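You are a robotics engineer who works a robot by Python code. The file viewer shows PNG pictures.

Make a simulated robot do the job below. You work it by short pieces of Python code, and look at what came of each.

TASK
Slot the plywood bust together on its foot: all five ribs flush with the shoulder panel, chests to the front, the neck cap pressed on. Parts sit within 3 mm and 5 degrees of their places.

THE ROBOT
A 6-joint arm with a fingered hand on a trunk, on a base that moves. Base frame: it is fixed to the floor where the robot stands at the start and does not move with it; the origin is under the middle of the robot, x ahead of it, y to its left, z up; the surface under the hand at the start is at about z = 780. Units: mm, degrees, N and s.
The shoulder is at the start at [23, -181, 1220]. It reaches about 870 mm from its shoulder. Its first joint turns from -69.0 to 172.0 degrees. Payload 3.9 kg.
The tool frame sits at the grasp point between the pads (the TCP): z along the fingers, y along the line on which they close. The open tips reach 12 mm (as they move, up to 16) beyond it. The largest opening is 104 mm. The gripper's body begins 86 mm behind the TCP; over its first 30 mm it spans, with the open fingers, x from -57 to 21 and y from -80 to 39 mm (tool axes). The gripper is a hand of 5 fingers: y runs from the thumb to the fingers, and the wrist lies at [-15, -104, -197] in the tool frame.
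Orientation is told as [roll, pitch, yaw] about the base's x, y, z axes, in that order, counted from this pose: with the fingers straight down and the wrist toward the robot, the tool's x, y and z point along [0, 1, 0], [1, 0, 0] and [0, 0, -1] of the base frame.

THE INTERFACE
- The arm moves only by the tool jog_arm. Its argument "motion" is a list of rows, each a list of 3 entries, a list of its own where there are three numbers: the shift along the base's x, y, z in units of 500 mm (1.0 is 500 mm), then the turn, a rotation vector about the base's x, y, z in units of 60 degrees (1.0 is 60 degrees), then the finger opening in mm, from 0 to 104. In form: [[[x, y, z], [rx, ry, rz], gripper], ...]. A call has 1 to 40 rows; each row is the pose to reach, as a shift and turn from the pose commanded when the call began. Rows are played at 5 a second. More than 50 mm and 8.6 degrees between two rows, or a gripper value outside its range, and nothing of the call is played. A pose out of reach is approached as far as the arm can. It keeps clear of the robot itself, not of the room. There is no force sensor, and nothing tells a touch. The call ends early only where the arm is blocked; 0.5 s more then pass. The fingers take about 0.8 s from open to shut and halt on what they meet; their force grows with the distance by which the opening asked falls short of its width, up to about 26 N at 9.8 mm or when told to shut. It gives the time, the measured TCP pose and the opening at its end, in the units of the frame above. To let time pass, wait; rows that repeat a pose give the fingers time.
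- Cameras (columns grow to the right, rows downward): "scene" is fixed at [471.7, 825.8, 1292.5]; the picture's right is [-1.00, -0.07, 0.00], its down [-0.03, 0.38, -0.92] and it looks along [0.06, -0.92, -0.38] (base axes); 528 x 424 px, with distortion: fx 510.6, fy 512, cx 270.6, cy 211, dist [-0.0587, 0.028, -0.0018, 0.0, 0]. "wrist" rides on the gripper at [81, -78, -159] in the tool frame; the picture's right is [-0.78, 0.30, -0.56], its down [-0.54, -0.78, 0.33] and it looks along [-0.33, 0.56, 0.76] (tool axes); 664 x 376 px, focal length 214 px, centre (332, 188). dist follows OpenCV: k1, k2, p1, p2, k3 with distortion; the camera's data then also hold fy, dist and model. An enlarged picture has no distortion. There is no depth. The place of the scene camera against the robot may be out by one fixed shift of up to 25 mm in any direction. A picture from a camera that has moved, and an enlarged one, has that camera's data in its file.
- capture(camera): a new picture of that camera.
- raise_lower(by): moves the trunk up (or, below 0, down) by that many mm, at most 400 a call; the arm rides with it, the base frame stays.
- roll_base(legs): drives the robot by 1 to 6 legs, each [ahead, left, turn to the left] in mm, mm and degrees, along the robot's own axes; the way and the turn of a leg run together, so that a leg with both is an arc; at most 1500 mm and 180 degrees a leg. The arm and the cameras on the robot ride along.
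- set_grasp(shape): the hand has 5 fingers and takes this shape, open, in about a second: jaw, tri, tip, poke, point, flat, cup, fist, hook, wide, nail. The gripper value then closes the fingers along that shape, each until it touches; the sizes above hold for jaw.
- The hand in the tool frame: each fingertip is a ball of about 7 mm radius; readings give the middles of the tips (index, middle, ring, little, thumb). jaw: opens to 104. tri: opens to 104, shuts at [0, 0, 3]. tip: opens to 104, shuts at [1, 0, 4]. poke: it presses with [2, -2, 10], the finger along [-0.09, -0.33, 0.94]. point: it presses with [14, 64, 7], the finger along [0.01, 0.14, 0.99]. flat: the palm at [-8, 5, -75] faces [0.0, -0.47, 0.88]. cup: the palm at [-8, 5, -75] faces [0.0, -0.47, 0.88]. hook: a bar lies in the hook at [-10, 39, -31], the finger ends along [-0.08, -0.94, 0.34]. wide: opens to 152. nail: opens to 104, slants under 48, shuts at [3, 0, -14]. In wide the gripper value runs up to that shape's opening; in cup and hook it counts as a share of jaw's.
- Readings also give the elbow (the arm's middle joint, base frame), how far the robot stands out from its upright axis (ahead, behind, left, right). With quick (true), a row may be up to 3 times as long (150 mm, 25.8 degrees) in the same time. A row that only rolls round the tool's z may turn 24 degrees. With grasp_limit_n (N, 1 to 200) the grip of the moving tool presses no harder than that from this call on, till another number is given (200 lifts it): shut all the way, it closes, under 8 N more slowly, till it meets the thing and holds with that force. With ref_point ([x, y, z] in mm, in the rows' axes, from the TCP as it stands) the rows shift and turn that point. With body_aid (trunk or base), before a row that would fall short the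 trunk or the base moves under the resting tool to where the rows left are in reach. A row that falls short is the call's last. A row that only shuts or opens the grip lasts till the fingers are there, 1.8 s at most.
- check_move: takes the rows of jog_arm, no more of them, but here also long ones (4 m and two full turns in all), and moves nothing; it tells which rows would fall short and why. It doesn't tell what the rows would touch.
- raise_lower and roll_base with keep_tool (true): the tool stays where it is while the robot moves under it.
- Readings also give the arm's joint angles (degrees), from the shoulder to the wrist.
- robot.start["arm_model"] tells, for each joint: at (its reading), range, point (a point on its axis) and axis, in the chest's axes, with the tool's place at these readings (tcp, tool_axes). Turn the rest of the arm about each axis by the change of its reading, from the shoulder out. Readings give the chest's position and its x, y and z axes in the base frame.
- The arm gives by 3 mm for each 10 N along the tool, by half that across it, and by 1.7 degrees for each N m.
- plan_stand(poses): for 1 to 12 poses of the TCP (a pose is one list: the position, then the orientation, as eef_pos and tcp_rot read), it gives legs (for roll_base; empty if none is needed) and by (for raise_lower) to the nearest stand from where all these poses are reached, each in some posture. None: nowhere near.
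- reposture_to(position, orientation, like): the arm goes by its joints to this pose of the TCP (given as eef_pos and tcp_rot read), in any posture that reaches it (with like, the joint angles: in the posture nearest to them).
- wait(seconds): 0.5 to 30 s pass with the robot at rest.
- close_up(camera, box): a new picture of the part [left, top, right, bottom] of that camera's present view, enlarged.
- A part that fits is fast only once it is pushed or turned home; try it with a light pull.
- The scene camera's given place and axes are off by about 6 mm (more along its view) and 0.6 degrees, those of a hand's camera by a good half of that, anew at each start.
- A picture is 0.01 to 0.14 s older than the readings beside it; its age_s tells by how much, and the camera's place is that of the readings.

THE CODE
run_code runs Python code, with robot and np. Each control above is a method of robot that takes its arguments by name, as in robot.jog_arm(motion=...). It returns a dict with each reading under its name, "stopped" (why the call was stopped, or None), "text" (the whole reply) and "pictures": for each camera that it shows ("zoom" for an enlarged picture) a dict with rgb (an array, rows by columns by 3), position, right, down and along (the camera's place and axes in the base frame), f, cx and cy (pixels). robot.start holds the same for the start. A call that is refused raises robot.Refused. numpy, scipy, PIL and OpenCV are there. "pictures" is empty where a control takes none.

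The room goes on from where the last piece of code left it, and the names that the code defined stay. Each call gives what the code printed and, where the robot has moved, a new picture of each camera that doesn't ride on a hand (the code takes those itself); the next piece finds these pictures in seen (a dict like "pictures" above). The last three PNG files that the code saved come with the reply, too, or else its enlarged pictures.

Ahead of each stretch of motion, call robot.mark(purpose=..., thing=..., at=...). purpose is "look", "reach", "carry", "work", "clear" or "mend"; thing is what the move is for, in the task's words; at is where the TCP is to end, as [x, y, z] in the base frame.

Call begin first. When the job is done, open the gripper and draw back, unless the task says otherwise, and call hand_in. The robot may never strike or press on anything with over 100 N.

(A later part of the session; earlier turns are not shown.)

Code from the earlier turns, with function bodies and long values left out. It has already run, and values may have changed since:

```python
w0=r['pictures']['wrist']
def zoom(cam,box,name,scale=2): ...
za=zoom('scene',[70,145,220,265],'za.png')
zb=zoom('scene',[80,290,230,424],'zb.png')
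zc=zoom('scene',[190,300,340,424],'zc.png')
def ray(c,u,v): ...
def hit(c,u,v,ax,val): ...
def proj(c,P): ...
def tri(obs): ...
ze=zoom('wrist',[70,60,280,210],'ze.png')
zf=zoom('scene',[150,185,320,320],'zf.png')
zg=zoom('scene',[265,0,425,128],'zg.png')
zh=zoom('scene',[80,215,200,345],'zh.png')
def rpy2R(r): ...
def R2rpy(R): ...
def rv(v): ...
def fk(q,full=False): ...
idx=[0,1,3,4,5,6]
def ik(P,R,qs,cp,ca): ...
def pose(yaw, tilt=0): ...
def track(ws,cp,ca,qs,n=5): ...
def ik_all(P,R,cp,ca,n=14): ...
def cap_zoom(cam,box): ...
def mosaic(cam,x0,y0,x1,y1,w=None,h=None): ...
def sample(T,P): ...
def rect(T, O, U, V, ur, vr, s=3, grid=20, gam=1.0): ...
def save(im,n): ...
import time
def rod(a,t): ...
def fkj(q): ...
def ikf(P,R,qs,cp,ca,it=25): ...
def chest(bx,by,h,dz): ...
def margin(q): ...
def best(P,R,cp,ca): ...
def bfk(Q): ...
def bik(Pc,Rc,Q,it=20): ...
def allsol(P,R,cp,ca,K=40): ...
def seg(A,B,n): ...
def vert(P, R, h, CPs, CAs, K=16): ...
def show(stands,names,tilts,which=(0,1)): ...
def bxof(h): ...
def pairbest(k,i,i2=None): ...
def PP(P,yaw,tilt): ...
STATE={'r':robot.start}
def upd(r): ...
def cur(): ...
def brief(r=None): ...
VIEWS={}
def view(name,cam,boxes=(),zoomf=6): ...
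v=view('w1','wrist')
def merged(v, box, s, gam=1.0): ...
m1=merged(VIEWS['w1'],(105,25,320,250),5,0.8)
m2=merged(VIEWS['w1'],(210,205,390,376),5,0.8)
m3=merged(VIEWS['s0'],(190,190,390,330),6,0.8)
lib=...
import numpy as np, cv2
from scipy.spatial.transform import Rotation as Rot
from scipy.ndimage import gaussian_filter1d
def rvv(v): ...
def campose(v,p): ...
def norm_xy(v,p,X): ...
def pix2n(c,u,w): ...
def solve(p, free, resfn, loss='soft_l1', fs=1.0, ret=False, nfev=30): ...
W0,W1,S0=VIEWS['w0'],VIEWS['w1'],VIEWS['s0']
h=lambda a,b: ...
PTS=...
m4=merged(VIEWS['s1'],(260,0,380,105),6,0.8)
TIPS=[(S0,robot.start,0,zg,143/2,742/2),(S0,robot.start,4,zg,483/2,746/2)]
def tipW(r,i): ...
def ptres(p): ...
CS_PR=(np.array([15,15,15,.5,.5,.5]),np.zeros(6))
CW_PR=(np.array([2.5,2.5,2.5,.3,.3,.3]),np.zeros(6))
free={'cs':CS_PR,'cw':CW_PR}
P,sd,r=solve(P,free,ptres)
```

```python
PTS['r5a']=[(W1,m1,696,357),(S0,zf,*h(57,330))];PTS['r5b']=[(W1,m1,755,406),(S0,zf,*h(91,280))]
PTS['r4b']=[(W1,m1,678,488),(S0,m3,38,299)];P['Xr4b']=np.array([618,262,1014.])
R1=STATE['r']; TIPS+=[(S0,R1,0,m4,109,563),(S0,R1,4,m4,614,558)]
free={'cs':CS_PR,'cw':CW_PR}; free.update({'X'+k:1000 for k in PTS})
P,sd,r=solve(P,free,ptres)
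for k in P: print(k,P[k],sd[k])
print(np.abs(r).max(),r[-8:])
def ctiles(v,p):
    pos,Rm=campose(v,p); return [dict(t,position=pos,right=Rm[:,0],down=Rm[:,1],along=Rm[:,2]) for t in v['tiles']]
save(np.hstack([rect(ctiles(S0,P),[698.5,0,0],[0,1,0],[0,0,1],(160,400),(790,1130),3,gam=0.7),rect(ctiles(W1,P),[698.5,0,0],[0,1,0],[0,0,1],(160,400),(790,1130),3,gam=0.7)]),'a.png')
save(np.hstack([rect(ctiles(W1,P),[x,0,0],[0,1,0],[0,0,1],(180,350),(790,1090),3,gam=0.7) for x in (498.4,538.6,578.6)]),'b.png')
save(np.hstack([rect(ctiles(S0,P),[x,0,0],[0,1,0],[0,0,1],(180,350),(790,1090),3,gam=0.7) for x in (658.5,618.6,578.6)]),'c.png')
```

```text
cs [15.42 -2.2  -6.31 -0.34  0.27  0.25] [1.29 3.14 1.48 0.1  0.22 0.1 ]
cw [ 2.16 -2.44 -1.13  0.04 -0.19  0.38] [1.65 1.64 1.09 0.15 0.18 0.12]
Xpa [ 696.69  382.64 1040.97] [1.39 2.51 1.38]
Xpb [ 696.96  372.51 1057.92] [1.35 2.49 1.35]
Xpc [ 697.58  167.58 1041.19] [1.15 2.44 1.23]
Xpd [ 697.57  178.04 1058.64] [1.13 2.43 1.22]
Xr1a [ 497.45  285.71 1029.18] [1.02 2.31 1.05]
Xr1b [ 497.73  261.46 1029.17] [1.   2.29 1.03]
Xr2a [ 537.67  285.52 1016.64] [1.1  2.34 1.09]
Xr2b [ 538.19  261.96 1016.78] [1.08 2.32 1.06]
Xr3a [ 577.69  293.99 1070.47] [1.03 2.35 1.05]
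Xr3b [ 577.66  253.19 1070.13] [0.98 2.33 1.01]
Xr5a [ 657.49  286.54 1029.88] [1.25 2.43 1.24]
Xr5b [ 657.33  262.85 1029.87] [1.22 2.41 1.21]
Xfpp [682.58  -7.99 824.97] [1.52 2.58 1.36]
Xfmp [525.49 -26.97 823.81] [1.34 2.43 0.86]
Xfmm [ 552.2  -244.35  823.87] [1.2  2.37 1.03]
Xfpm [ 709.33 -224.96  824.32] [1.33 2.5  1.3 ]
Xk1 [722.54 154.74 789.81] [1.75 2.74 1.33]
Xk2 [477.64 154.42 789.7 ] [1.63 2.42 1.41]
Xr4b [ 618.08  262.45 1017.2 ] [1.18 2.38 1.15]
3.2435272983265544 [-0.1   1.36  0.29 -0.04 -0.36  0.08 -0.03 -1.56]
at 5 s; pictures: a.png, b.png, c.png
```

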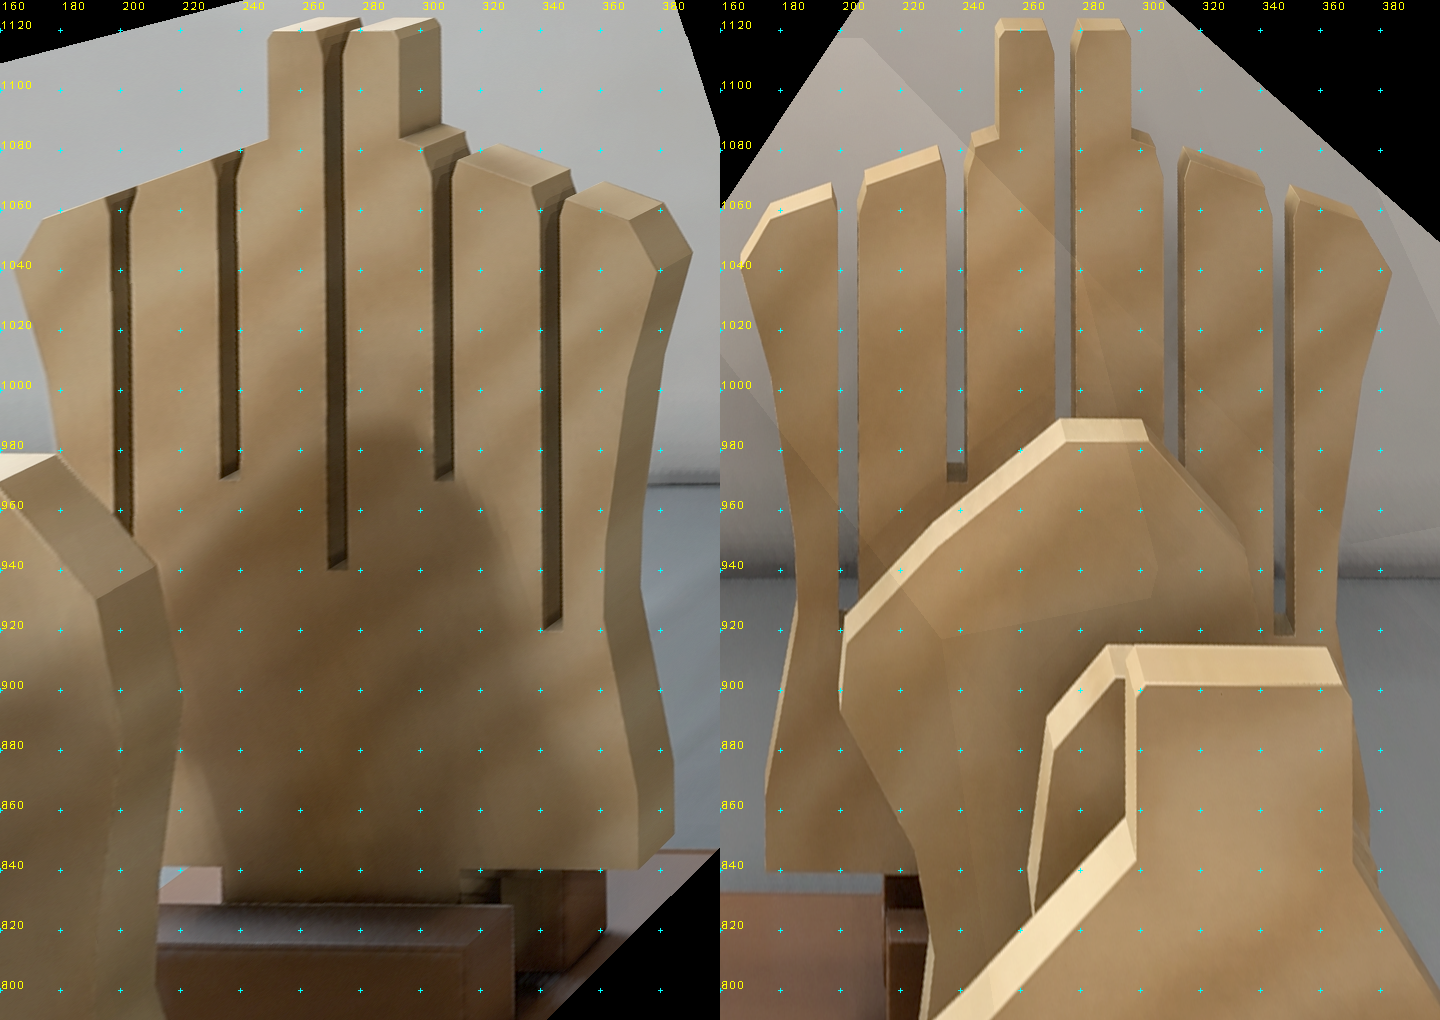

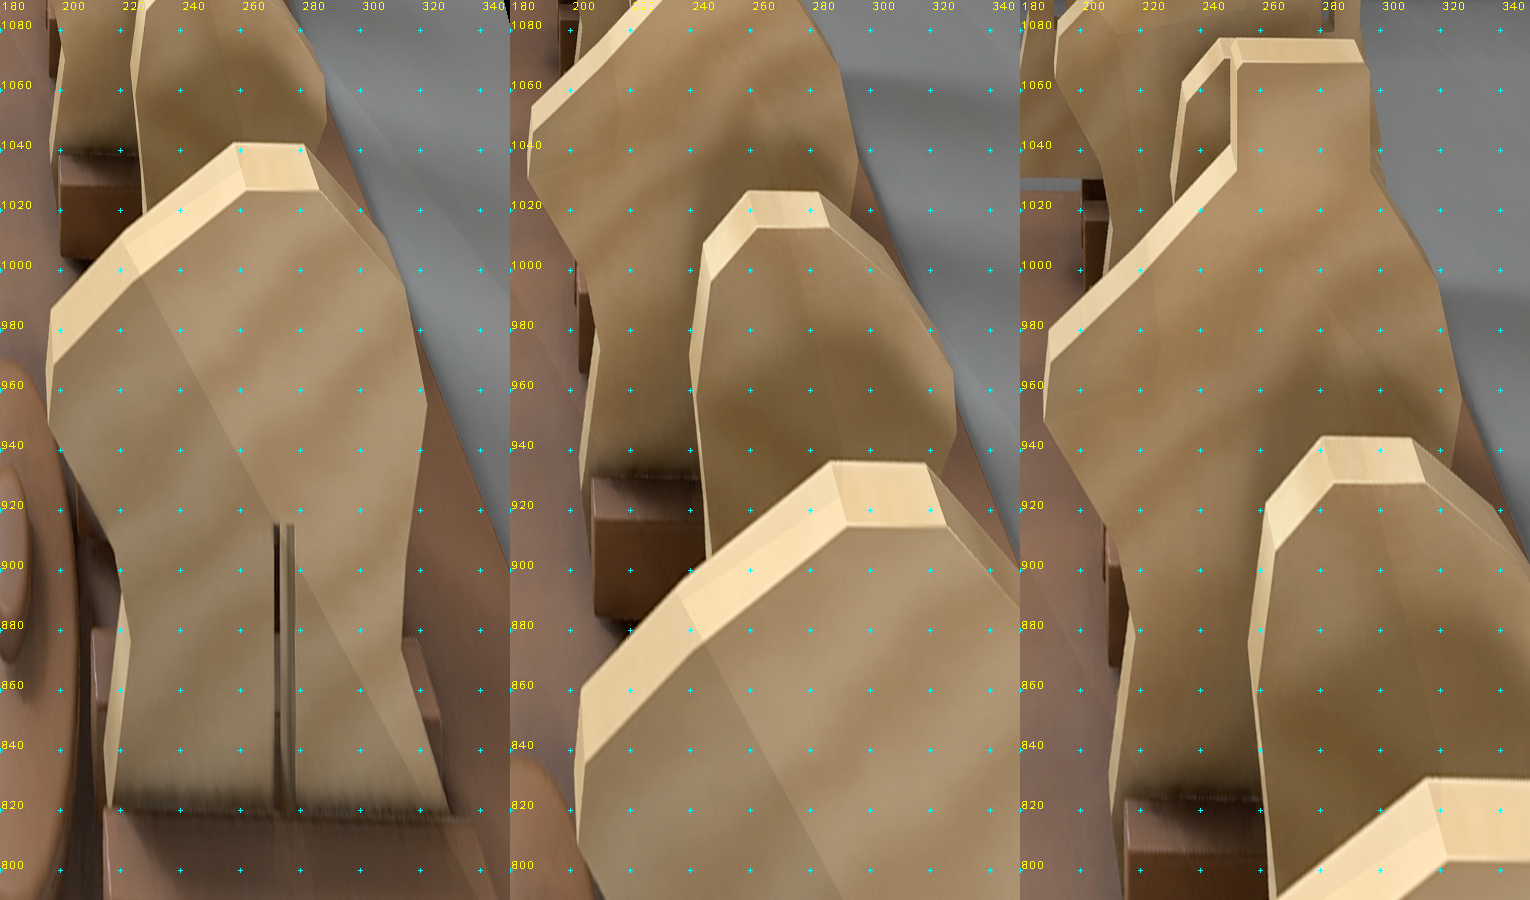

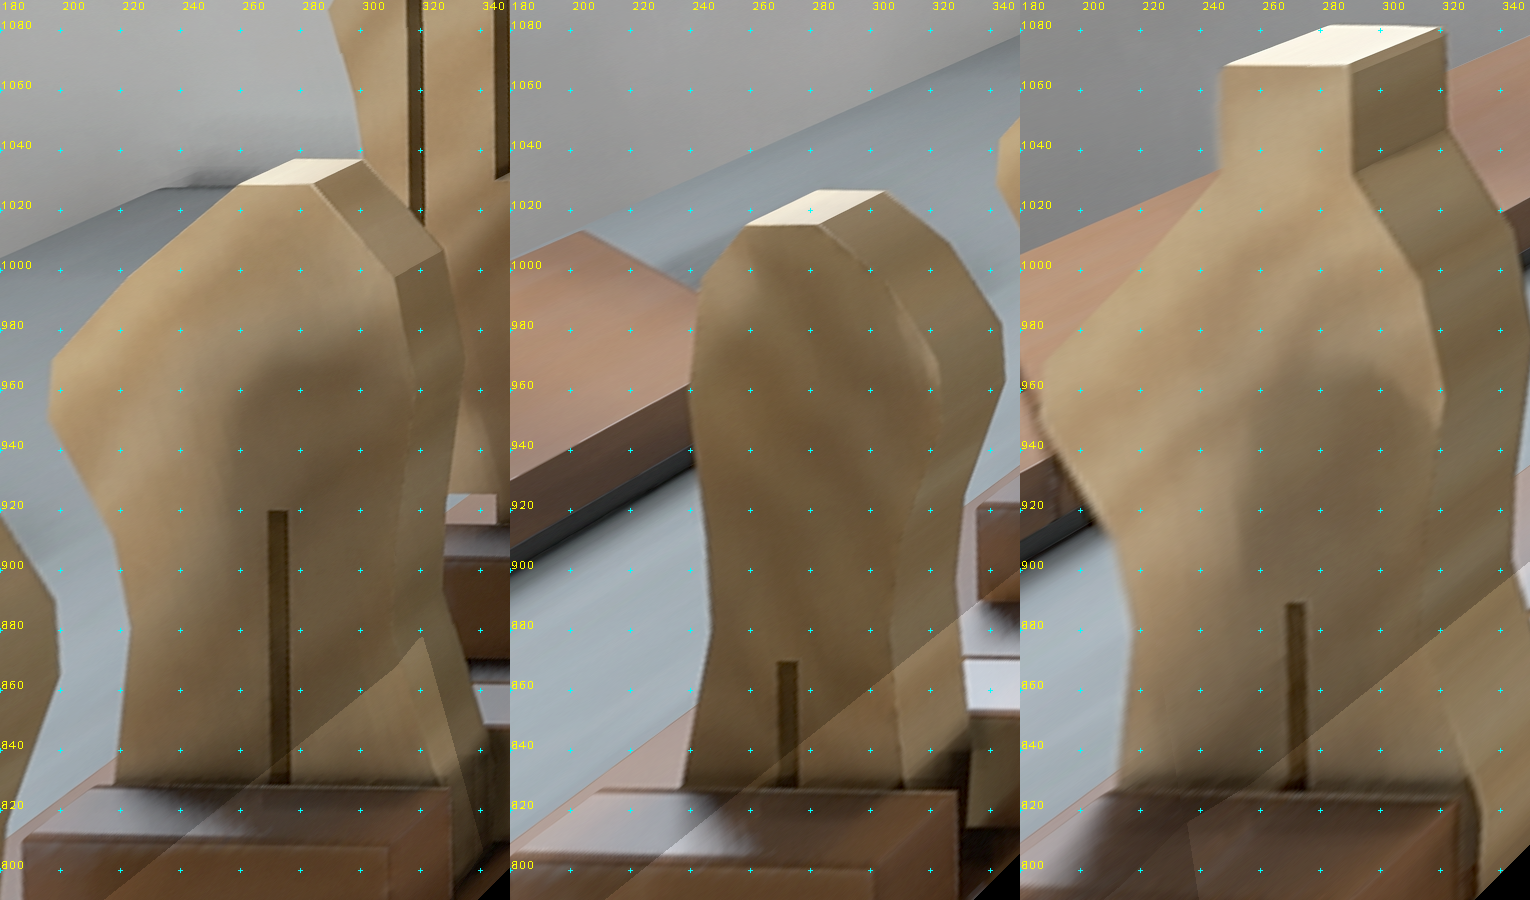

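```python
lib2=r'''
def prot(a): return rvv([0,0,a[3]])@rvv([a[4],0,0])@rvv([0,a[5],0])
def pvec(o,R):
    e=Rot.from_matrix(R).as_euler('ZXY',degrees=True); return np.r_[o,e]
def panel_poly(p):
    s=p['pn']; sl=p['psl']; hw,mw,md=p['slot']; tl=p['ten']
    # s: bottom corner .. shoulder corner, neck base, neck chamfer, neck top
    a,b=s[-4],s[-3]
    top=lambda u:a[1]+(b[1]-a[1])*(u-a[0])/(b[0]-a[0])
    H=[(tl[0]-tl[2],-tl[1]),(tl[0],-tl[1]+tl[3]),(tl[0],0)]+[tuple(x) for x in s[:-3]]
    for u,zb in ((sl[0]*2,sl[3]),(sl[0],sl[2])):
        H+=[(u+mw,top(u+mw)),(u+hw,top(u)-md),(u+hw,zb),(u-hw,zb),(u-hw,top(u)-md),(u-mw,top(u-mw))]
    H+=[tuple(x) for x in s[-3:]]; zt=s[-1][1]
    H+=[(mw,zt),(hw,zt-md),(hw,sl[1])]
    H=np.array(H); return np.vstack([H,H[::-1]*[-1,1]])
def rib_poly(p,kind):
    s=p['sh'+kind]; hw,mw,md=p['slot']; L=p['psl'][{'c':1,'i':2,'o':3}[kind]]
    return np.vstack([[(-mw,0),(-hw,md),(-hw,L),(hw,L),(hw,md),(mw,0)],s])
def prism(p,name):
    # returns polygon (X,Z), thickness (Y), origin, R
    a=p[name]; R=prot(a)
    if name=='panel': return panel_poly(p),p['t'][0],a[:3],R
    if name=='foot':
        L,W,H=p['fd'][:3]; return np.array([(-L/2,-H),(L/2,-H),(L/2,0),(-L/2,0)]),W,a[:3],R
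    if name.startswith('rail'):
        L,W,H=p['rd'][:3]; return np.array([(-L/2,0),(L/2,0),(L/2,H),(-L/2,H)]),W,a[:3],R
    return rib_poly(p,KIND[name]),p['t'][0],a[:3],R
KIND={'r1':'i','r2':'o','r3':'c','r4':'o','r5':'i'}
def segs(p,name):
    poly,t,o,R=prism(p,name); n=len(poly)
    F=np.c_[poly[:,0],np.full(n,-t/2),poly[:,1]]; B=F+[0,t,0]
    S=np.concatenate([np.stack([F,np.roll(F,-1,0)],1),np.stack([B,np.roll(B,-1,0)],1),np.stack([F,B],1)])
    if name=='foot':
        L,W,H,ml,mw=p['fd'][:5]
        E=[[(-ml/2,s*mw/2,0),(ml/2,s*mw/2,0)] for s in (-1,1)]+[[(s*ml/2,-mw/2,0),(s*ml/2,mw/2,0)] for s in (-1,1)]
        S=np.concatenate([S,np.array(E)])
    return S@R.T+o
def inside(poly,Q):
    A=poly;B=np.roll(poly,-1,0); x=Q[:,0:1];y=Q[:,1:2]
    with np.errstate(all='ignore'):
        c=((A[:,1]>y)!=(B[:,1]>y))&(x<(B[:,0]-A[:,0])*(y-A[:,1])/(B[:,1]-A[:,1])+A[:,0])
    return c.sum(1)%2==1
def occluded(pr,X,C):
    poly,t,o,R=pr; A=(X-o)@R; c=(C-o)@R; D=c-A; L=np.linalg.norm(D,axis=1); D=D/L[:,None]
    dy=np.where(np.abs(D[:,1])<1e-9,1e-9,D[:,1]); h=t/2-0.02
    s0=(-h-A[:,1])/dy; s1=(h-A[:,1])/dy; lo=np.maximum(np.minimum(s0,s1),0.3); hi=np.minimum(np.maximum(s0,s1),L)
    ok=hi>lo; a=(A+D*lo[:,None])[:,[0,2]]; b=(A+D*hi[:,None])[:,[0,2]]
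    res=inside(poly,a)|inside(poly,b)
    E0=poly;E=np.roll(poly,-1,0)-poly; d=(b-a)[:,None]; w=E0[None]-a[:,None]
    cr=lambda u,v:u[...,0]*v[...,1]-u[...,1]*v[...,0]
    with np.errstate(all='ignore'):
        den=cr(d,E[None]); s=cr(w,E[None])/den; u=cr(w,d)/den
    res|=((s>0)&(s<1)&(u>=0)&(u<=1)).any(1)
    return res&ok
def vis_samples(v,p,name,occ,step=3.0):
    S=segs(p,name); L=np.linalg.norm(S[:,1]-S[:,0],axis=1); I=[];T=[]
    for i,l in enumerate(L):
        if l<2.5: continue
        n=max(1,int(round((l-2)/step))); I+=[i]*n; T+=list((1+(np.arange(n)+.5)/n*(l-2))/l)
    I=np.array(I);T=np.array(T); X=S[I,0]+(S[I,1]-S[I,0])*T[:,None]; C,Rm=campose(v,p)
    k=((X-C)@Rm[:,2])>30
    for o in set(list(occ)+[name]): k&=~occluded(prism(p,o),X,C)
    return I[k],T[k],S
def measure(v,p,names,occ,rng_mm=1.5,step=3.0,mask=None,thr=2.0):
    out=[]; C,Rm=campose(v,p); allq=[]
    for name in names:
        I,T,S=vis_samples(v,p,name,occ,step)
        if len(I)==0: continue
        X=S[I,0]+(S[I,1]-S[I,0])*T[:,None]; d=S[I,1]-S[I,0]; d/=np.linalg.norm(d,axis=1,keepdims=True)
        q=norm_xy(v,p,X); tg=norm_xy(v,p,X+d*0.5)-q; fore=np.linalg.norm(tg,axis=1)*2*((X-C)@Rm[:,2]); tg/=np.linalg.norm(tg,axis=1,keepdims=True)
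        nr=np.c_[-tg[:,1],tg[:,0]]; dep=(X-C)@Rm[:,2]
        best=np.full(len(I),-1);bm=np.full(len(I),4.0)
        for ti,c in enumerate(v['tiles']):
            uv=q*c['f']+[c['cx'],c['cy']];H,W=c['rgb'].shape[:2]
            m=np.minimum(np.minimum(uv[:,0],W-uv[:,0]),np.minimum(uv[:,1],H-uv[:,1])); k=m>bm; best[k]=ti;bm[k]=m[k]
        if mask is not None: best[~mask(v,X,q)]=-1
        best[fore<0.12]=-1
        for ti in set(best)-{-1}:
            c=v['tiles'][ti]; k=np.where(best==ti)[0]; uv=q[k]*c['f']+[c['cx'],c['cy']]
            rp=np.maximum(rng_mm*c['f']/dep[k],1.8); Rr=int(np.ceil(rp.max()))+4
            s=np.arange(-Rr,Rr+.01,0.5); a=np.arange(-2,2.1,1.)
            G=uv[:,None,None]+s[None,:,None,None]*nr[k][:,None,None]+a[None,None,:,None]*tg[k][:,None,None]-0.5
            if 'fl' not in c: c['fl']=np.ascontiguousarray((255*(c['rgb']/255.)**0.7).astype(np.float32))
            G=G.reshape(len(k),-1,2).astype(np.float32)
            pr=cv2.remap(c['fl'],G[...,0],G[...,1],cv2.INTER_LINEAR,borderMode=cv2.BORDER_REPLICATE).reshape(len(k),len(s),len(a),3).mean(2)
            g=np.linalg.norm(gaussian_filter1d(pr,1.4,axis=1,order=1),axis=2)*2/np.sqrt(3)
            pk=np.zeros_like(g,bool); pk[:,1:-1]=(g[:,1:-1]>=g[:,:-2])&(g[:,1:-1]>g[:,2:])
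            sc=np.where(pk&(np.abs(s)[None]<=rp[:,None])&(g>thr),np.sqrt(g)*np.exp(-1.5*(s[None]/rp[:,None])**2),0)
            j=sc.argmax(1); ok=sc.max(1)>0
            for m in np.where(ok)[0]:
                y0,y1,y2=g[m,j[m]-1:j[m]+2]; off=s[j[m]]+0.25*(y0-y2)/(y0-2*y1+y2-1e-9); kk=k[m]
                out.append((name,I[kk],T[kk],*(q[kk]+nr[kk]*off/c['f']),*nr[kk],c['f'],y1))
    M={}
    for name in names:
        a=np.array([o[1:] for o in out if o[0]==name])
        if len(a): M[name]=a
    return M
def edgeres(v,p,M,sig=1.0):
    R=[]
    for name,a in M.items():
        S=segs(p,name);I=a[:,0].astype(int); X=S[I,0]+(S[I,1]-S[I,0])*a[:,1:2]
        R.append(((norm_xy(v,p,X)-a[:,2:4])*a[:,4:6]).sum(1)*a[:,6]/sig*np.minimum(1,np.sqrt(a[:,7]/8)))
    return np.concatenate(R) if R else np.zeros(0)
def fit(p,jobs,free,ranges=(3,2,1.2,0.8),extra=None,link=None,step=3.0,mask=None,verbose=True):
    # jobs: (view,names,occluders)
    free={k:(s if isinstance(s,tuple) else (s,p[k].copy())) for k,s in free.items()}
    L=link or (lambda q,v:q)
    for rg in ranges:
        Ms=[measure(v,L(p,v),n,o,rg,step,mask) for v,n,o in jobs]
        def res(q):
            R=[edgeres(j[0],L(q,j[0]),M,1.5) for j,M in zip(jobs,Ms)]
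            if extra: R.append(extra(q))
            return np.concatenate(R)
        p,sd,r=solve(p,free,res,'cauchy',max(0.5,rg*0.6),nfev=3)
    if verbose:
        for j,M in zip(jobs,Ms):
            print(j[0]['name'],{n:(len(a),round(float(np.median(np.abs(edgeres(j[0],L(p,j[0]),{n:a})))),2)) for n,a in M.items()})
    return p,sd
def overlay(v,p,names,occ,box=None,s=None,gam=0.8,maxpx=1300,pad=8):
    c=v['full']; Q=[]
    for n in names:
        I,T,S=vis_samples(v,p,n,occ,1.5); X=S[I,0]+(S[I,1]-S[I,0])*T[:,None]; Q.append(norm_xy(v,p,X))
    if box is None:
        A=np.concatenate(Q)*c['f']+[c['cx'],c['cy']]; H,W=c['rgb'].shape[:2]
        box=[max(0,A[:,0].min()-pad),max(0,A[:,1].min()-pad),min(W,A[:,0].max()+pad),min(H,A[:,1].max()+pad)]
    s=s or min(12,maxpx/max(box[2]-box[0],(box[3]-box[1])*1.15))
    m=merged(v,box,s,gam); im=m['rgb']
    for q,col in zip(Q,[(255,0,0),(0,255,0),(0,128,255),(255,0,255),(0,255,255),(255,255,0),(255,128,0)]*2):
        for u in q*m['f']+[m['cx'],m['cy']]-0.5:
            if np.abs(u).max()<1e4: cv2.circle(im,(int(u[0]*16),int(u[1]*16)),14,col,-1,cv2.LINE_AA,4)
    return im
'''
open('lib2.py','w').write(lib2); exec(lib2)
A=lambda x:np.array(x,float)
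P.update(t=A([6.]),slot=A([3.3,5.3,8]),psl=A([36,100,130,80]),ten=A([40,36,2,4]),
 pn=A([(100,0),(100.5,28),(90,84),(90.5,112),(97,162),(107.5,200),(97.5,217),(22,244),(22,277),(20,280)]),
 shi=A([(55,0),(54.5,32),(49,88),(55,120),(77,160),(76,180),(48,211),(12,240),(-12,240),(-39,208),(-46,168),(-40,118),(-38,87),(-53,30),(-53,0)]),
 sho=A([(38,0),(38,32),(34,88),(37,120),(50,160),(49,178),(32,208),(12,227),(-12,227),(-28,208),(-33,168),(-28,118),(-25,88),(-35,30),(-35,0)]),
 shc=A([(59,0),(58,32),(54,88),(60,120),(84,160),(83,180),(52,212),(22,244),(22,277),(20,280),(-20,280),(-22,277),(-22,244),(-44,208),(-52,168),(-45,118),(-42,88),(-58,30),(-58,0)]),
 fd=A([220,160,36,80.6,6.6]),rd=A([120,21,40]),
 panel=A([700.2,275,841.2,90,0,0]),r1=A([500.6,274,789.6,-90,0,0]),r2=A([540.8,274,789.7,90,0,0]),r3=A([580.6,274,790,-90,0,0]),r4=A([620.9,274.4,790,90,0,0]),r5=A([660.4,274.6,790,-90,0,0]),
 foot=A([617.4,-126,824.2,97,0,0]))
for i in range(6): P[f'rail{i}']=A([500.5+40*i,274.5,790,90,0,0])
RIBS=['r1','r2','r3','r4','r5']; RAILS=[f'rail{i}' for i in range(6)]; ALL=RIBS+['panel','foot']
def nohand(v,X,q):
    if v['name']!='w1': return np.ones(len(X),bool)
    uv=q*214+[332,188]; return ~inside(A([(288,300),(298,272),(326,258),(338,222),(365,203),(410,200),(410,275),(365,290),(335,305),(312,318),(290,318)]),uv)
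jobs=[(S0,ALL,ALL+RAILS),(W1,ALL,ALL+RAILS),(W0,['foot'],ALL)]
free={'cs':CS_PR,'cw':CW_PR}; free.update({'X'+k:1000 for k in PTS})
free.update({k:[3,3,3,1,1,0.3] for k in RIBS+['panel']}); free['foot']=[3,3,3,1,.1,.1]
free.update(pn=np.where(P['pn']==0,0,1.5),shi=np.where(P['shi']==0,0,2.),sho=np.where(P['sho']==0,0,2.),shc=np.where(P['shc']==0,0,2.),t=0.3,slot=0.5,psl=1.0,fd=[2,2,2,1,.5])
t=time.time()
P1,sd=fit(P,jobs,free,extra=ptres,mask=nohand)
print(time.time()-t)
for k in ['cs','cw','t','slot','psl','fd']+ALL: print(k,P1[k],sd[k])
save(overlay(W1,P1,RIBS+['panel'],ALL+RAILS),'a.png');save(overlay(S0,P1,ALL,ALL+RAILS),'b.png');save(overlay(W0,P1,['foot'],ALL),'c.png')
```

```text
s0 {'r1': (291, 0.24), 'r2': (231, 0.16), 'r3': (305, 0.17), 'r4': (225, 0.13), 'r5': (272, 0.15), 'panel': (752, 0.16), 'foot': (290, 0.21)}
w1 {'r1': (320, 0.19), 'r2': (146, 0.26), 'r3': (232, 0.2), 'r4': (54, 0.26), 'r5': (155, 0.23), 'panel': (947, 0.25), 'foot': (175, 0.27)}
w0 {'foot': (400, 0.17)}
18.41532325744629
cs [13.55 -3.68 -5.81 -0.27  0.38  0.42] [0.6  1.18 0.72 0.04 0.08 0.03]
cw [ 0.1  -1.62 -0.05  0.12 -0.01  0.47] [0.84 0.84 0.63 0.06 0.07 0.05]
t [5.83] [0.02]
slot [3.42 5.79 8.17] [0.02 0.11 0.28]
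psl [ 35.88  99.7  129.64  79.83] [0.03 0.41 0.29 0.29]
fd [218.67 159.17  39.26  80.8    6.81] [0.13 0.1  0.13 0.42 0.11]
r1 [500.35 273.46 791.02 -89.64   0.09   0.03] [0.72 1.02 0.75 0.04 0.09 0.11]
r2 [540.17 273.72 791.12  90.31  -0.07   0.13] [0.73 1.13 0.81 0.06 0.09 0.21]
r3 [580.19 273.62 790.7  -89.66   0.09   0.04] [0.74 1.13 0.79 0.05 0.09 0.19]
r4 [619.93 274.34 791.02  90.37  -0.07   0.09] [0.76 1.19 0.8  0.07 0.1  0.22]
r5 [659.97 274.32 791.06 -89.63   0.11  -0.02] [0.75 1.07 0.76 0.05 0.09 0.12]
panel [699.73 274.77 841.11  90.39  -0.1   -0.07] [0.71 1.06 0.68 0.03 0.09 0.04]
foot [ 617.91 -126.05  823.18   96.87   -0.02    0.  ] [0.62 1.03 0.59 0.04 0.08 0.05]
at 5 s; pictures: a.png, b.png, c.png
```

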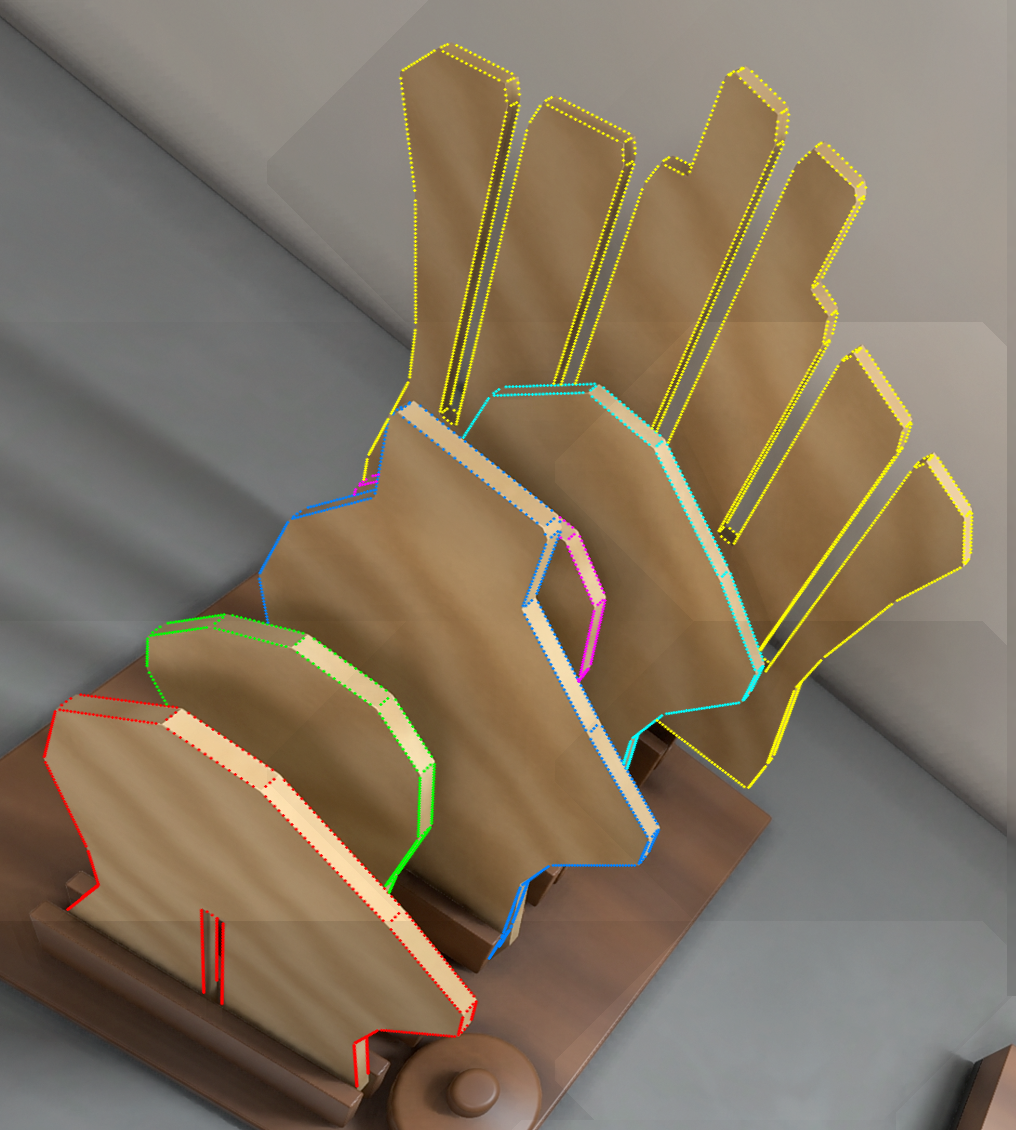

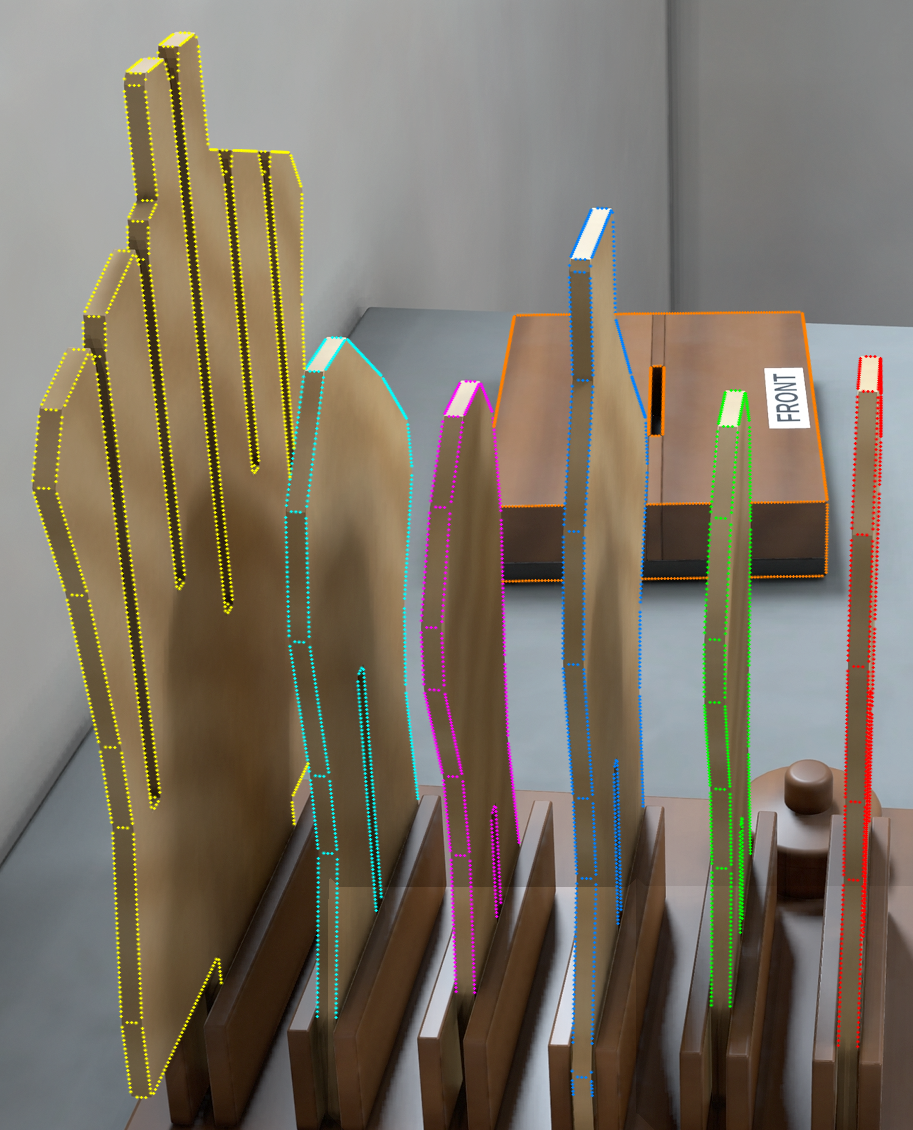

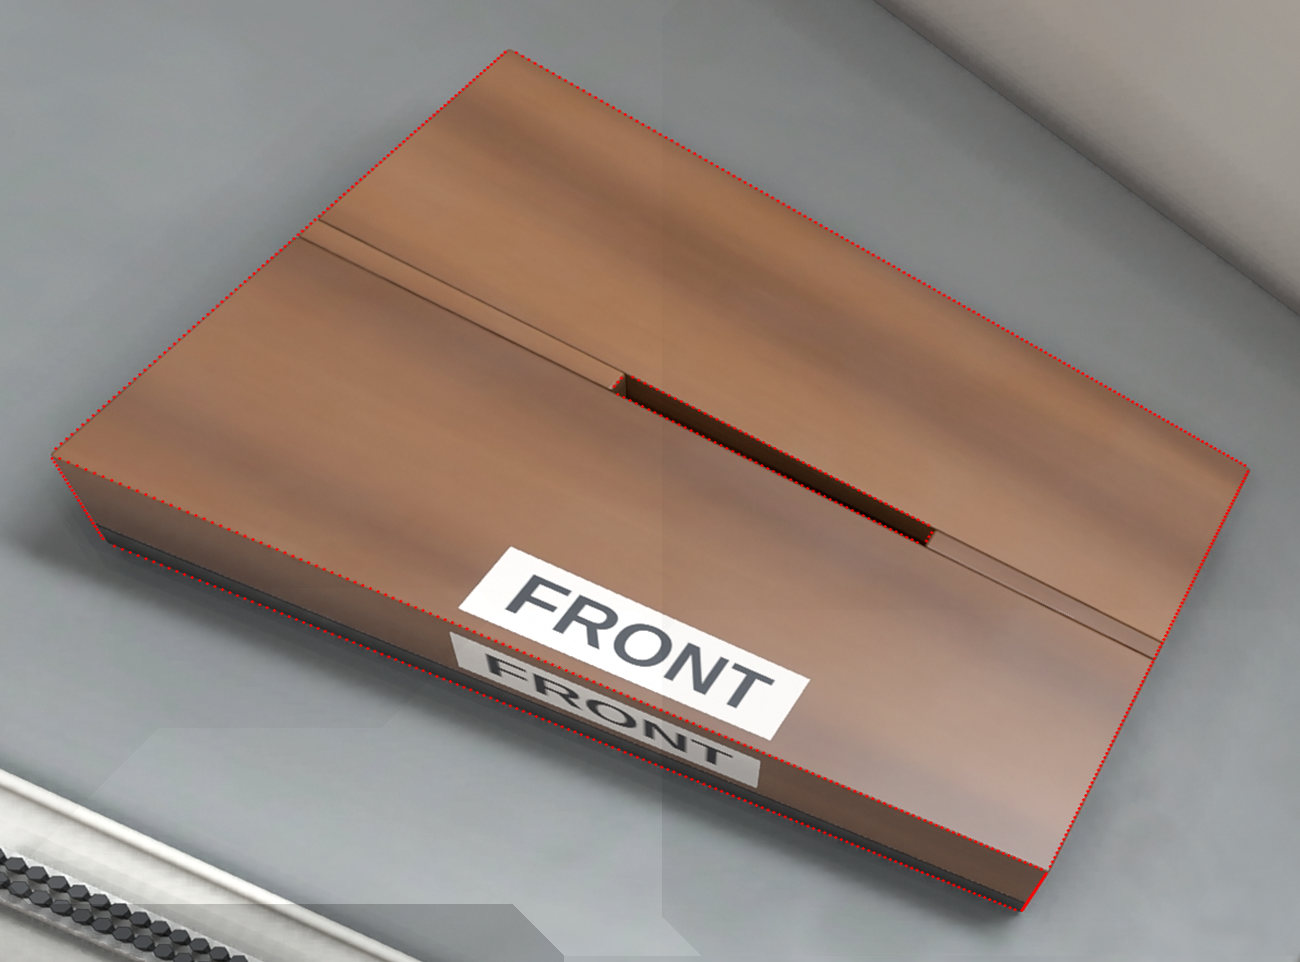

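```python
P=P1
def chestnow():
    r=STATE['r']; return np.array(r['chest position'],float),np.array(r['chest axes'],float).T
def qnow(): return np.array(STATE['r']['joint angles'],float)
cp,ca=chestnow(); p_,r_=fk(qnow()); print('model err',ca@p_+cp-cur()[0])
def qB(Pp,R,cp=None,ca=None):
    if cp is None: cp,ca=chestnow()
    s=[q for q in allsol(Pp,R,cp,ca,60) if q[5]<-20 and q[1]<95 and np.linalg.det(bfk(q[None])[2][0])<0]
    s.sort(key=lambda q:abs(q[4])); return s[0] if s else None
def info(q,cp=None,ca=None):
    if q is None: return None
    if cp is None: cp,ca=chestnow()
    pts=fk(q,True)[2]
    return f"{q[idx].round(0)} m{margin(q):.0f} sv{np.linalg.svd(bfk(q[None])[2][0],compute_uv=False)[-1]:.0f} elb{(ca@pts[3]+cp).round(0)}"
for nm,Pp,yaw,tilt in [('pre',[690,272,1190],0,0),('pg',[700,275,1107],0,0),('pl',[700,275,1160],0,0),('pf',[618,-126,1135],7,0),('pf',[618,-126,1090],7,0),
  ('i1',[500,255,1012],0,35),('i2',[660,255,1012],0,35),('c',[580,262,1058],0,35),('i1hi',[602,-164,1290],-83,35),('i1lo',[602,-164,1045],-83,35),('i2hi',[594,-92,1290],-83,35),('i2lo',[594,-92,1045],-83,35),('chi',[606,-127,1380],-83,35),('clo',[606,-127,1090],-83,35)]:
    print(nm,info(qB(Pp,pose(yaw,tilt))))
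q=qB([690,272,1200],pose(0)); qa=qnow()
for s in np.linspace(0,1,9):
    p_,r_,pts=fk(qa*(1-s)+q*s,True); print('    ',(ca@p_+cp).round(0),R2rpy(ca@r_).round(0),'elbow',(ca@pts[3]+cp).round(0))
```

```text
model err [-0.85  4.1   2.4 ]
pre [ 70.  -6.  51.  -8. -85.   9.] m17 sv70 elb[ 308.  269. 1249.]
pg [ 64.  -6.  46.  -9. -74.  10.] m17 sv64 elb[ 298.  268. 1217.]
pl [ 69.  -6.  47.  -9. -80.   9.] m17 sv63 elb[ 307.  269. 1245.]
pf [ 70.  37.  38.  32. -79. -30.] m36 sv29 elb[ 270.   31. 1269.]
pf [ 65.  37.  37.  34. -74. -31.] m35 sv28 elb[ 265.   31. 1249.]
i1 [ 15.  14. 111.  35. -80.  29.] m33 sv86 elb[ 112.  137. 1029.]
i2 [ 45.   9.  64.  35. -68.  13.] m32 sv77 elb[ 248.  178. 1121.]
c [ 32.  10.  95.  33. -82.  25.] m33 sv100 elb[ 195.  165. 1072.]
i1hi [ 62.  37.  69.  -3. -90.  74.] m25 sv73 elb[ 262.   33. 1235.]
i1lo [ 33.  36.  67.  -1. -65.  91.] m50 sv88 elb[ 182.   29. 1122.]
i2hi [ 58.  30.  81.  -8. -99.  77.] m16 sv83 elb[ 268.   64. 1207.]
i2lo [ 28.  29.  79.  -8. -73.  95.] m42 sv97 elb[ 172.   58. 1093.]
chi [ 78.  29.  62. -13. -96.  68.] m19 sv73 elb[ 297.   72. 1301.]
clo [ 35.  33.  75.  -3. -74.  90.] m41 sv90 elb[ 194.   41. 1123.]
     [ 470.  111. 1179.] [-0. -0.  6.] elbow [ 116.  -45. 1517.]
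     [ 526.   13. 1259.] [ -2. -17.  -1.] elbow [  72.  -98. 1450.]
     [ 545.  -91. 1298.] [ -0. -28. -11.] elbow [  56. -122. 1363.]
     [ 551. -170. 1284.] [  4. -32. -24.] elbow [  73. -114. 1275.]
     [ 569. -196. 1230.] [  9. -28. -33.] elbow [ 120.  -76. 1204.]
     [ 609. -154. 1168.] [ 10. -21. -35.] elbow [ 184.  -11. 1164.]
     [ 659.  -46. 1133.] [  9. -12. -28.] elbow [ 248.   74. 1162.]
     [ 694.  105. 1145.] [  6.  -5. -16.] elbow [ 295.  170. 1197.]
     [ 690.  272. 1200.] [ 0. -0.  0.] elbow [ 310.  269. 1256.]
at 5 s; pictures: none, as the robot has not moved
```

```python
tg=[650,40,1215]; q=qB(tg,pose(0)); print(info(q))
robot.mark(purpose='reach',thing='shoulder panel',at=[700,275,1105])
r=upd(robot.reposture_to(position=tg,orientation=[0,0,0],like=[float(x) for x in q])); brief()
r=upd(robot.set_grasp(shape='tri')); print(r['text'])
v=view('w2','wrist')
save(cv2.resize(v['full']['rgb'],None,fx=2,fy=2,interpolation=cv2.INTER_CUBIC),'w1.png')
```

```text
[ 68.  20.  62.  14. -94.  -5.] m21 sv71 elb[ 302.  120. 1242.]
t 10.2 stopped None pos [650.9, 39.5, 1213.1] rot [0.2, -0.2, -0.2] gap 103.6 q [66.8, 20.4, 0.0, 63.4, 14.0, -93.8, -4.2] base [-34.3, 383.9, 6.2] chest [-62.5, 375.4, 1334.6]
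time: 11.2
eef_pos: [651.3, 39.2, 1213.1]
tcp_rot: [0.3, -0.2, -0.2]
finger_gap: 102.2
shape: tri
fingertips: [[7.8, 58.2, 3.0], [-8.7, 58.9, 3.8], [-24.8, -6.5, -52.8], [-35.7, -8.4, -55.8], [0.0, -59.3, 2.2]]
joint angles: [66.9, 20.5, 0.0, 63.2, 14.0, -93.7, -4.2]
elbow: [298.6, 120.8, 1241.5]
trunk travel left (down, up): [-434.0, 23.0]
robot x, y, heading: [-34.3, 383.9, 6.2]
stands out: [723.0, 284.0, 284.0, 480.0]
chest position: [-62.5, 375.6, 1334.6]
chest axes: [[0.9944, 0.1056, -0.0034], [-0.1055, 0.9944, 0.0031], [0.0037, -0.0027, 1.0]]
at 11 s; pictures: scene, w1.png
```

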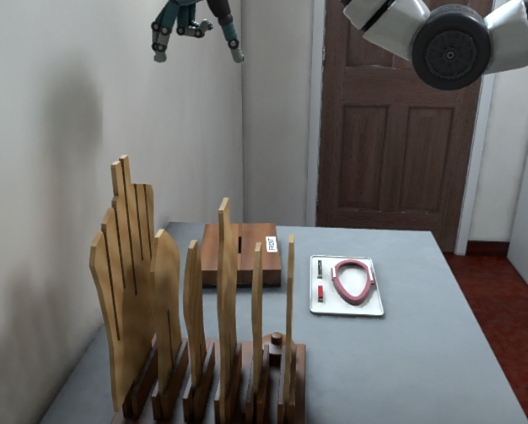

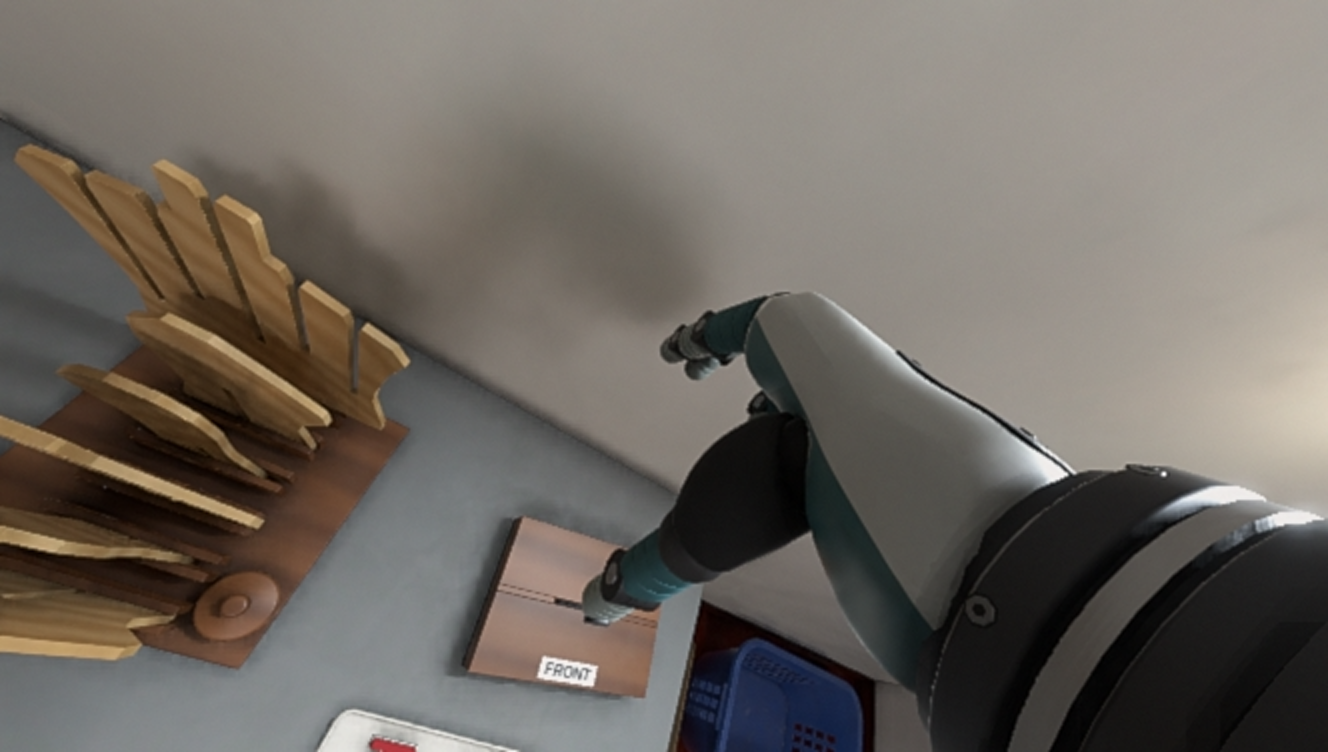

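```python
W2=view('w2','wrist',[(0,72,210,340),(228,252,335,352)])
S2=view('s2','scene',[(140,0,255,70)])
m5=merged(S2,(140,0,255,70),9,0.8); save(m5['rgb'],'a.png')
for i in range(5): print(i,norm_xy(S0,P,tipW(STATE['r'],i))*m5['f']+[m5['cx'],m5['cy']])
HANDPOLY={'open':A([(288,300),(298,272),(326,258),(338,222),(365,203),(328,190),(328,165),(400,140),(664,240),(664,376),(455,376),(400,270),(365,290),(335,305),(312,318),(290,318)])}
def nohand(v,X,q):
    if v['cam']!='wrist': return np.ones(len(X),bool)
    return ~inside(HANDPOLY[v.get('hp','open')],q*214+[332,188])
for n in ('w0','w1','w2'): P['j_'+n]=np.zeros(6)
JIT=(A([.4,.4,.4,.06,.06,.06]),np.zeros(6))
jobs=[(S0,ALL,ALL+RAILS),(W1,ALL,ALL+RAILS),(W0,['foot'],ALL),(W2,ALL,ALL+RAILS)]
free={'cs':CS_PR,'cw':CW_PR,'j_w0':(A([2,2,.5,.06,.06,.2]),np.zeros(6)),'j_w1':JIT,'j_w2':JIT}; free.update({'X'+k:1000 for k in PTS})
free.update({k:[3,3,3,1,1,0.3] for k in RIBS+['panel']}); free['foot']=[3,3,3,1,.1,.1]
free.update(pn=np.where(P['pn']==0,0,1.5),shi=np.where(P['shi']==0,0,2.),sho=np.where(P['sho']==0,0,2.),shc=np.where(P['shc']==0,0,2.),t=0.3,slot=0.5,psl=1.0,fd=[2,2,2,1,.5])
P1,sd=fit(P,[(W2,ALL,ALL+RAILS)],{'j_w2':A([3,3,3,.5,.5,.5])},ranges=(4,3,2,1),mask=nohand); print(P1['j_w2'])
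P1,sd=fit(P1,jobs,free,ranges=(1.5,1,0.8),extra=ptres,mask=nohand)
for k in ['cs','cw','j_w0','j_w1','j_w2','t','slot','psl','fd']+ALL: print(k,P1[k],sd[k])
save(overlay(W2,P1,ALL,ALL+RAILS),'b.png')
```

```text
0 [172.7  522.73]
1 [196.39 518.53]
2 [585.6  163.48]
3 [608.86 143.29]
4 [884.03 526.59]
w2 {'r1': (165, 0.29), 'r2': (176, 0.36), 'r3': (214, 0.49), 'r4': (250, 0.26), 'r5': (284, 0.26), 'panel': (903, 0.19), 'foot': (287, 0.51)}
[-1.56 -0.42 -0.08  0.01 -0.1   0.04]
s0 {'r1': (288, 0.23), 'r2': (229, 0.17), 'r3': (318, 0.16), 'r4': (224, 0.14), 'r5': (265, 0.15), 'panel': (752, 0.17), 'foot': (291, 0.27)}
w1 {'r1': (317, 0.17), 'r2': (145, 0.24), 'r3': (244, 0.17), 'r4': (53, 0.23), 'r5': (154, 0.23), 'panel': (947, 0.25), 'foot': (177, 0.24)}
w0 {'foot': (402, 0.17)}
w2 {'r1': (162, 0.24), 'r2': (177, 0.2), 'r3': (216, 0.27), 'r4': (249, 0.15), 'r5': (281, 0.14), 'panel': (898, 0.19), 'foot': (288, 0.42)}
cs [12.84 -3.28 -5.37 -0.27  0.43  0.49] [1.49 1.42 0.9  0.06 0.08 0.11]
cw [ 0.78 -0.86 -0.6   0.16 -0.05  0.38] [0.87 0.9  0.72 0.09 0.08 0.09]
j_w0 [ 1.19 -0.66  0.11 -0.01  0.05 -0.  ] [0.91 0.83 0.41 0.05 0.05 0.06]
j_w1 [ 0.37  0.13  0.05  0.01  0.01 -0.02] [0.32 0.33 0.3  0.04 0.04 0.04]
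j_w2 [-0.42 -0.06 -0.09  0.01 -0.06  0.02] [0.32 0.33 0.3  0.04 0.04 0.04]
t [5.88] [0.02]
slot [3.43 5.86 8.27] [0.01 0.07 0.22]
psl [ 35.94  99.74 129.74  79.82] [0.05 0.37 0.28 0.27]
fd [219.09 159.28  39.56  81.07   6.85] [0.32 0.22 0.14 0.41 0.1 ]
r1 [499.88 273.06 790.88 -89.56   0.04   0.02] [0.72 1.03 0.74 0.11 0.08 0.1 ]
r2 [539.81 273.25 791.08  90.39  -0.04   0.14] [0.73 1.06 0.79 0.11 0.08 0.18]
r3 [579.68 274.13 790.82 -89.55   0.     0.18] [0.73 1.1  0.77 0.11 0.08 0.18]
r4 [619.68 273.93 790.96  90.48  -0.03   0.12] [0.74 1.05 0.8  0.11 0.08 0.18]
r5 [659.68 274.24 790.91 -89.55   0.04   0.01] [0.75 1.04 0.76 0.11 0.08 0.1 ]
panel [699.58 274.62 840.82  90.46  -0.05  -0.06] [0.74 1.05 0.71 0.11 0.08 0.06]
foot [ 618.11 -127.05  822.77   96.98   -0.03   -0.02] [0.78 1.08 0.68 0.11 0.08 0.06]
at 11 s; pictures: a.png, b.png
```

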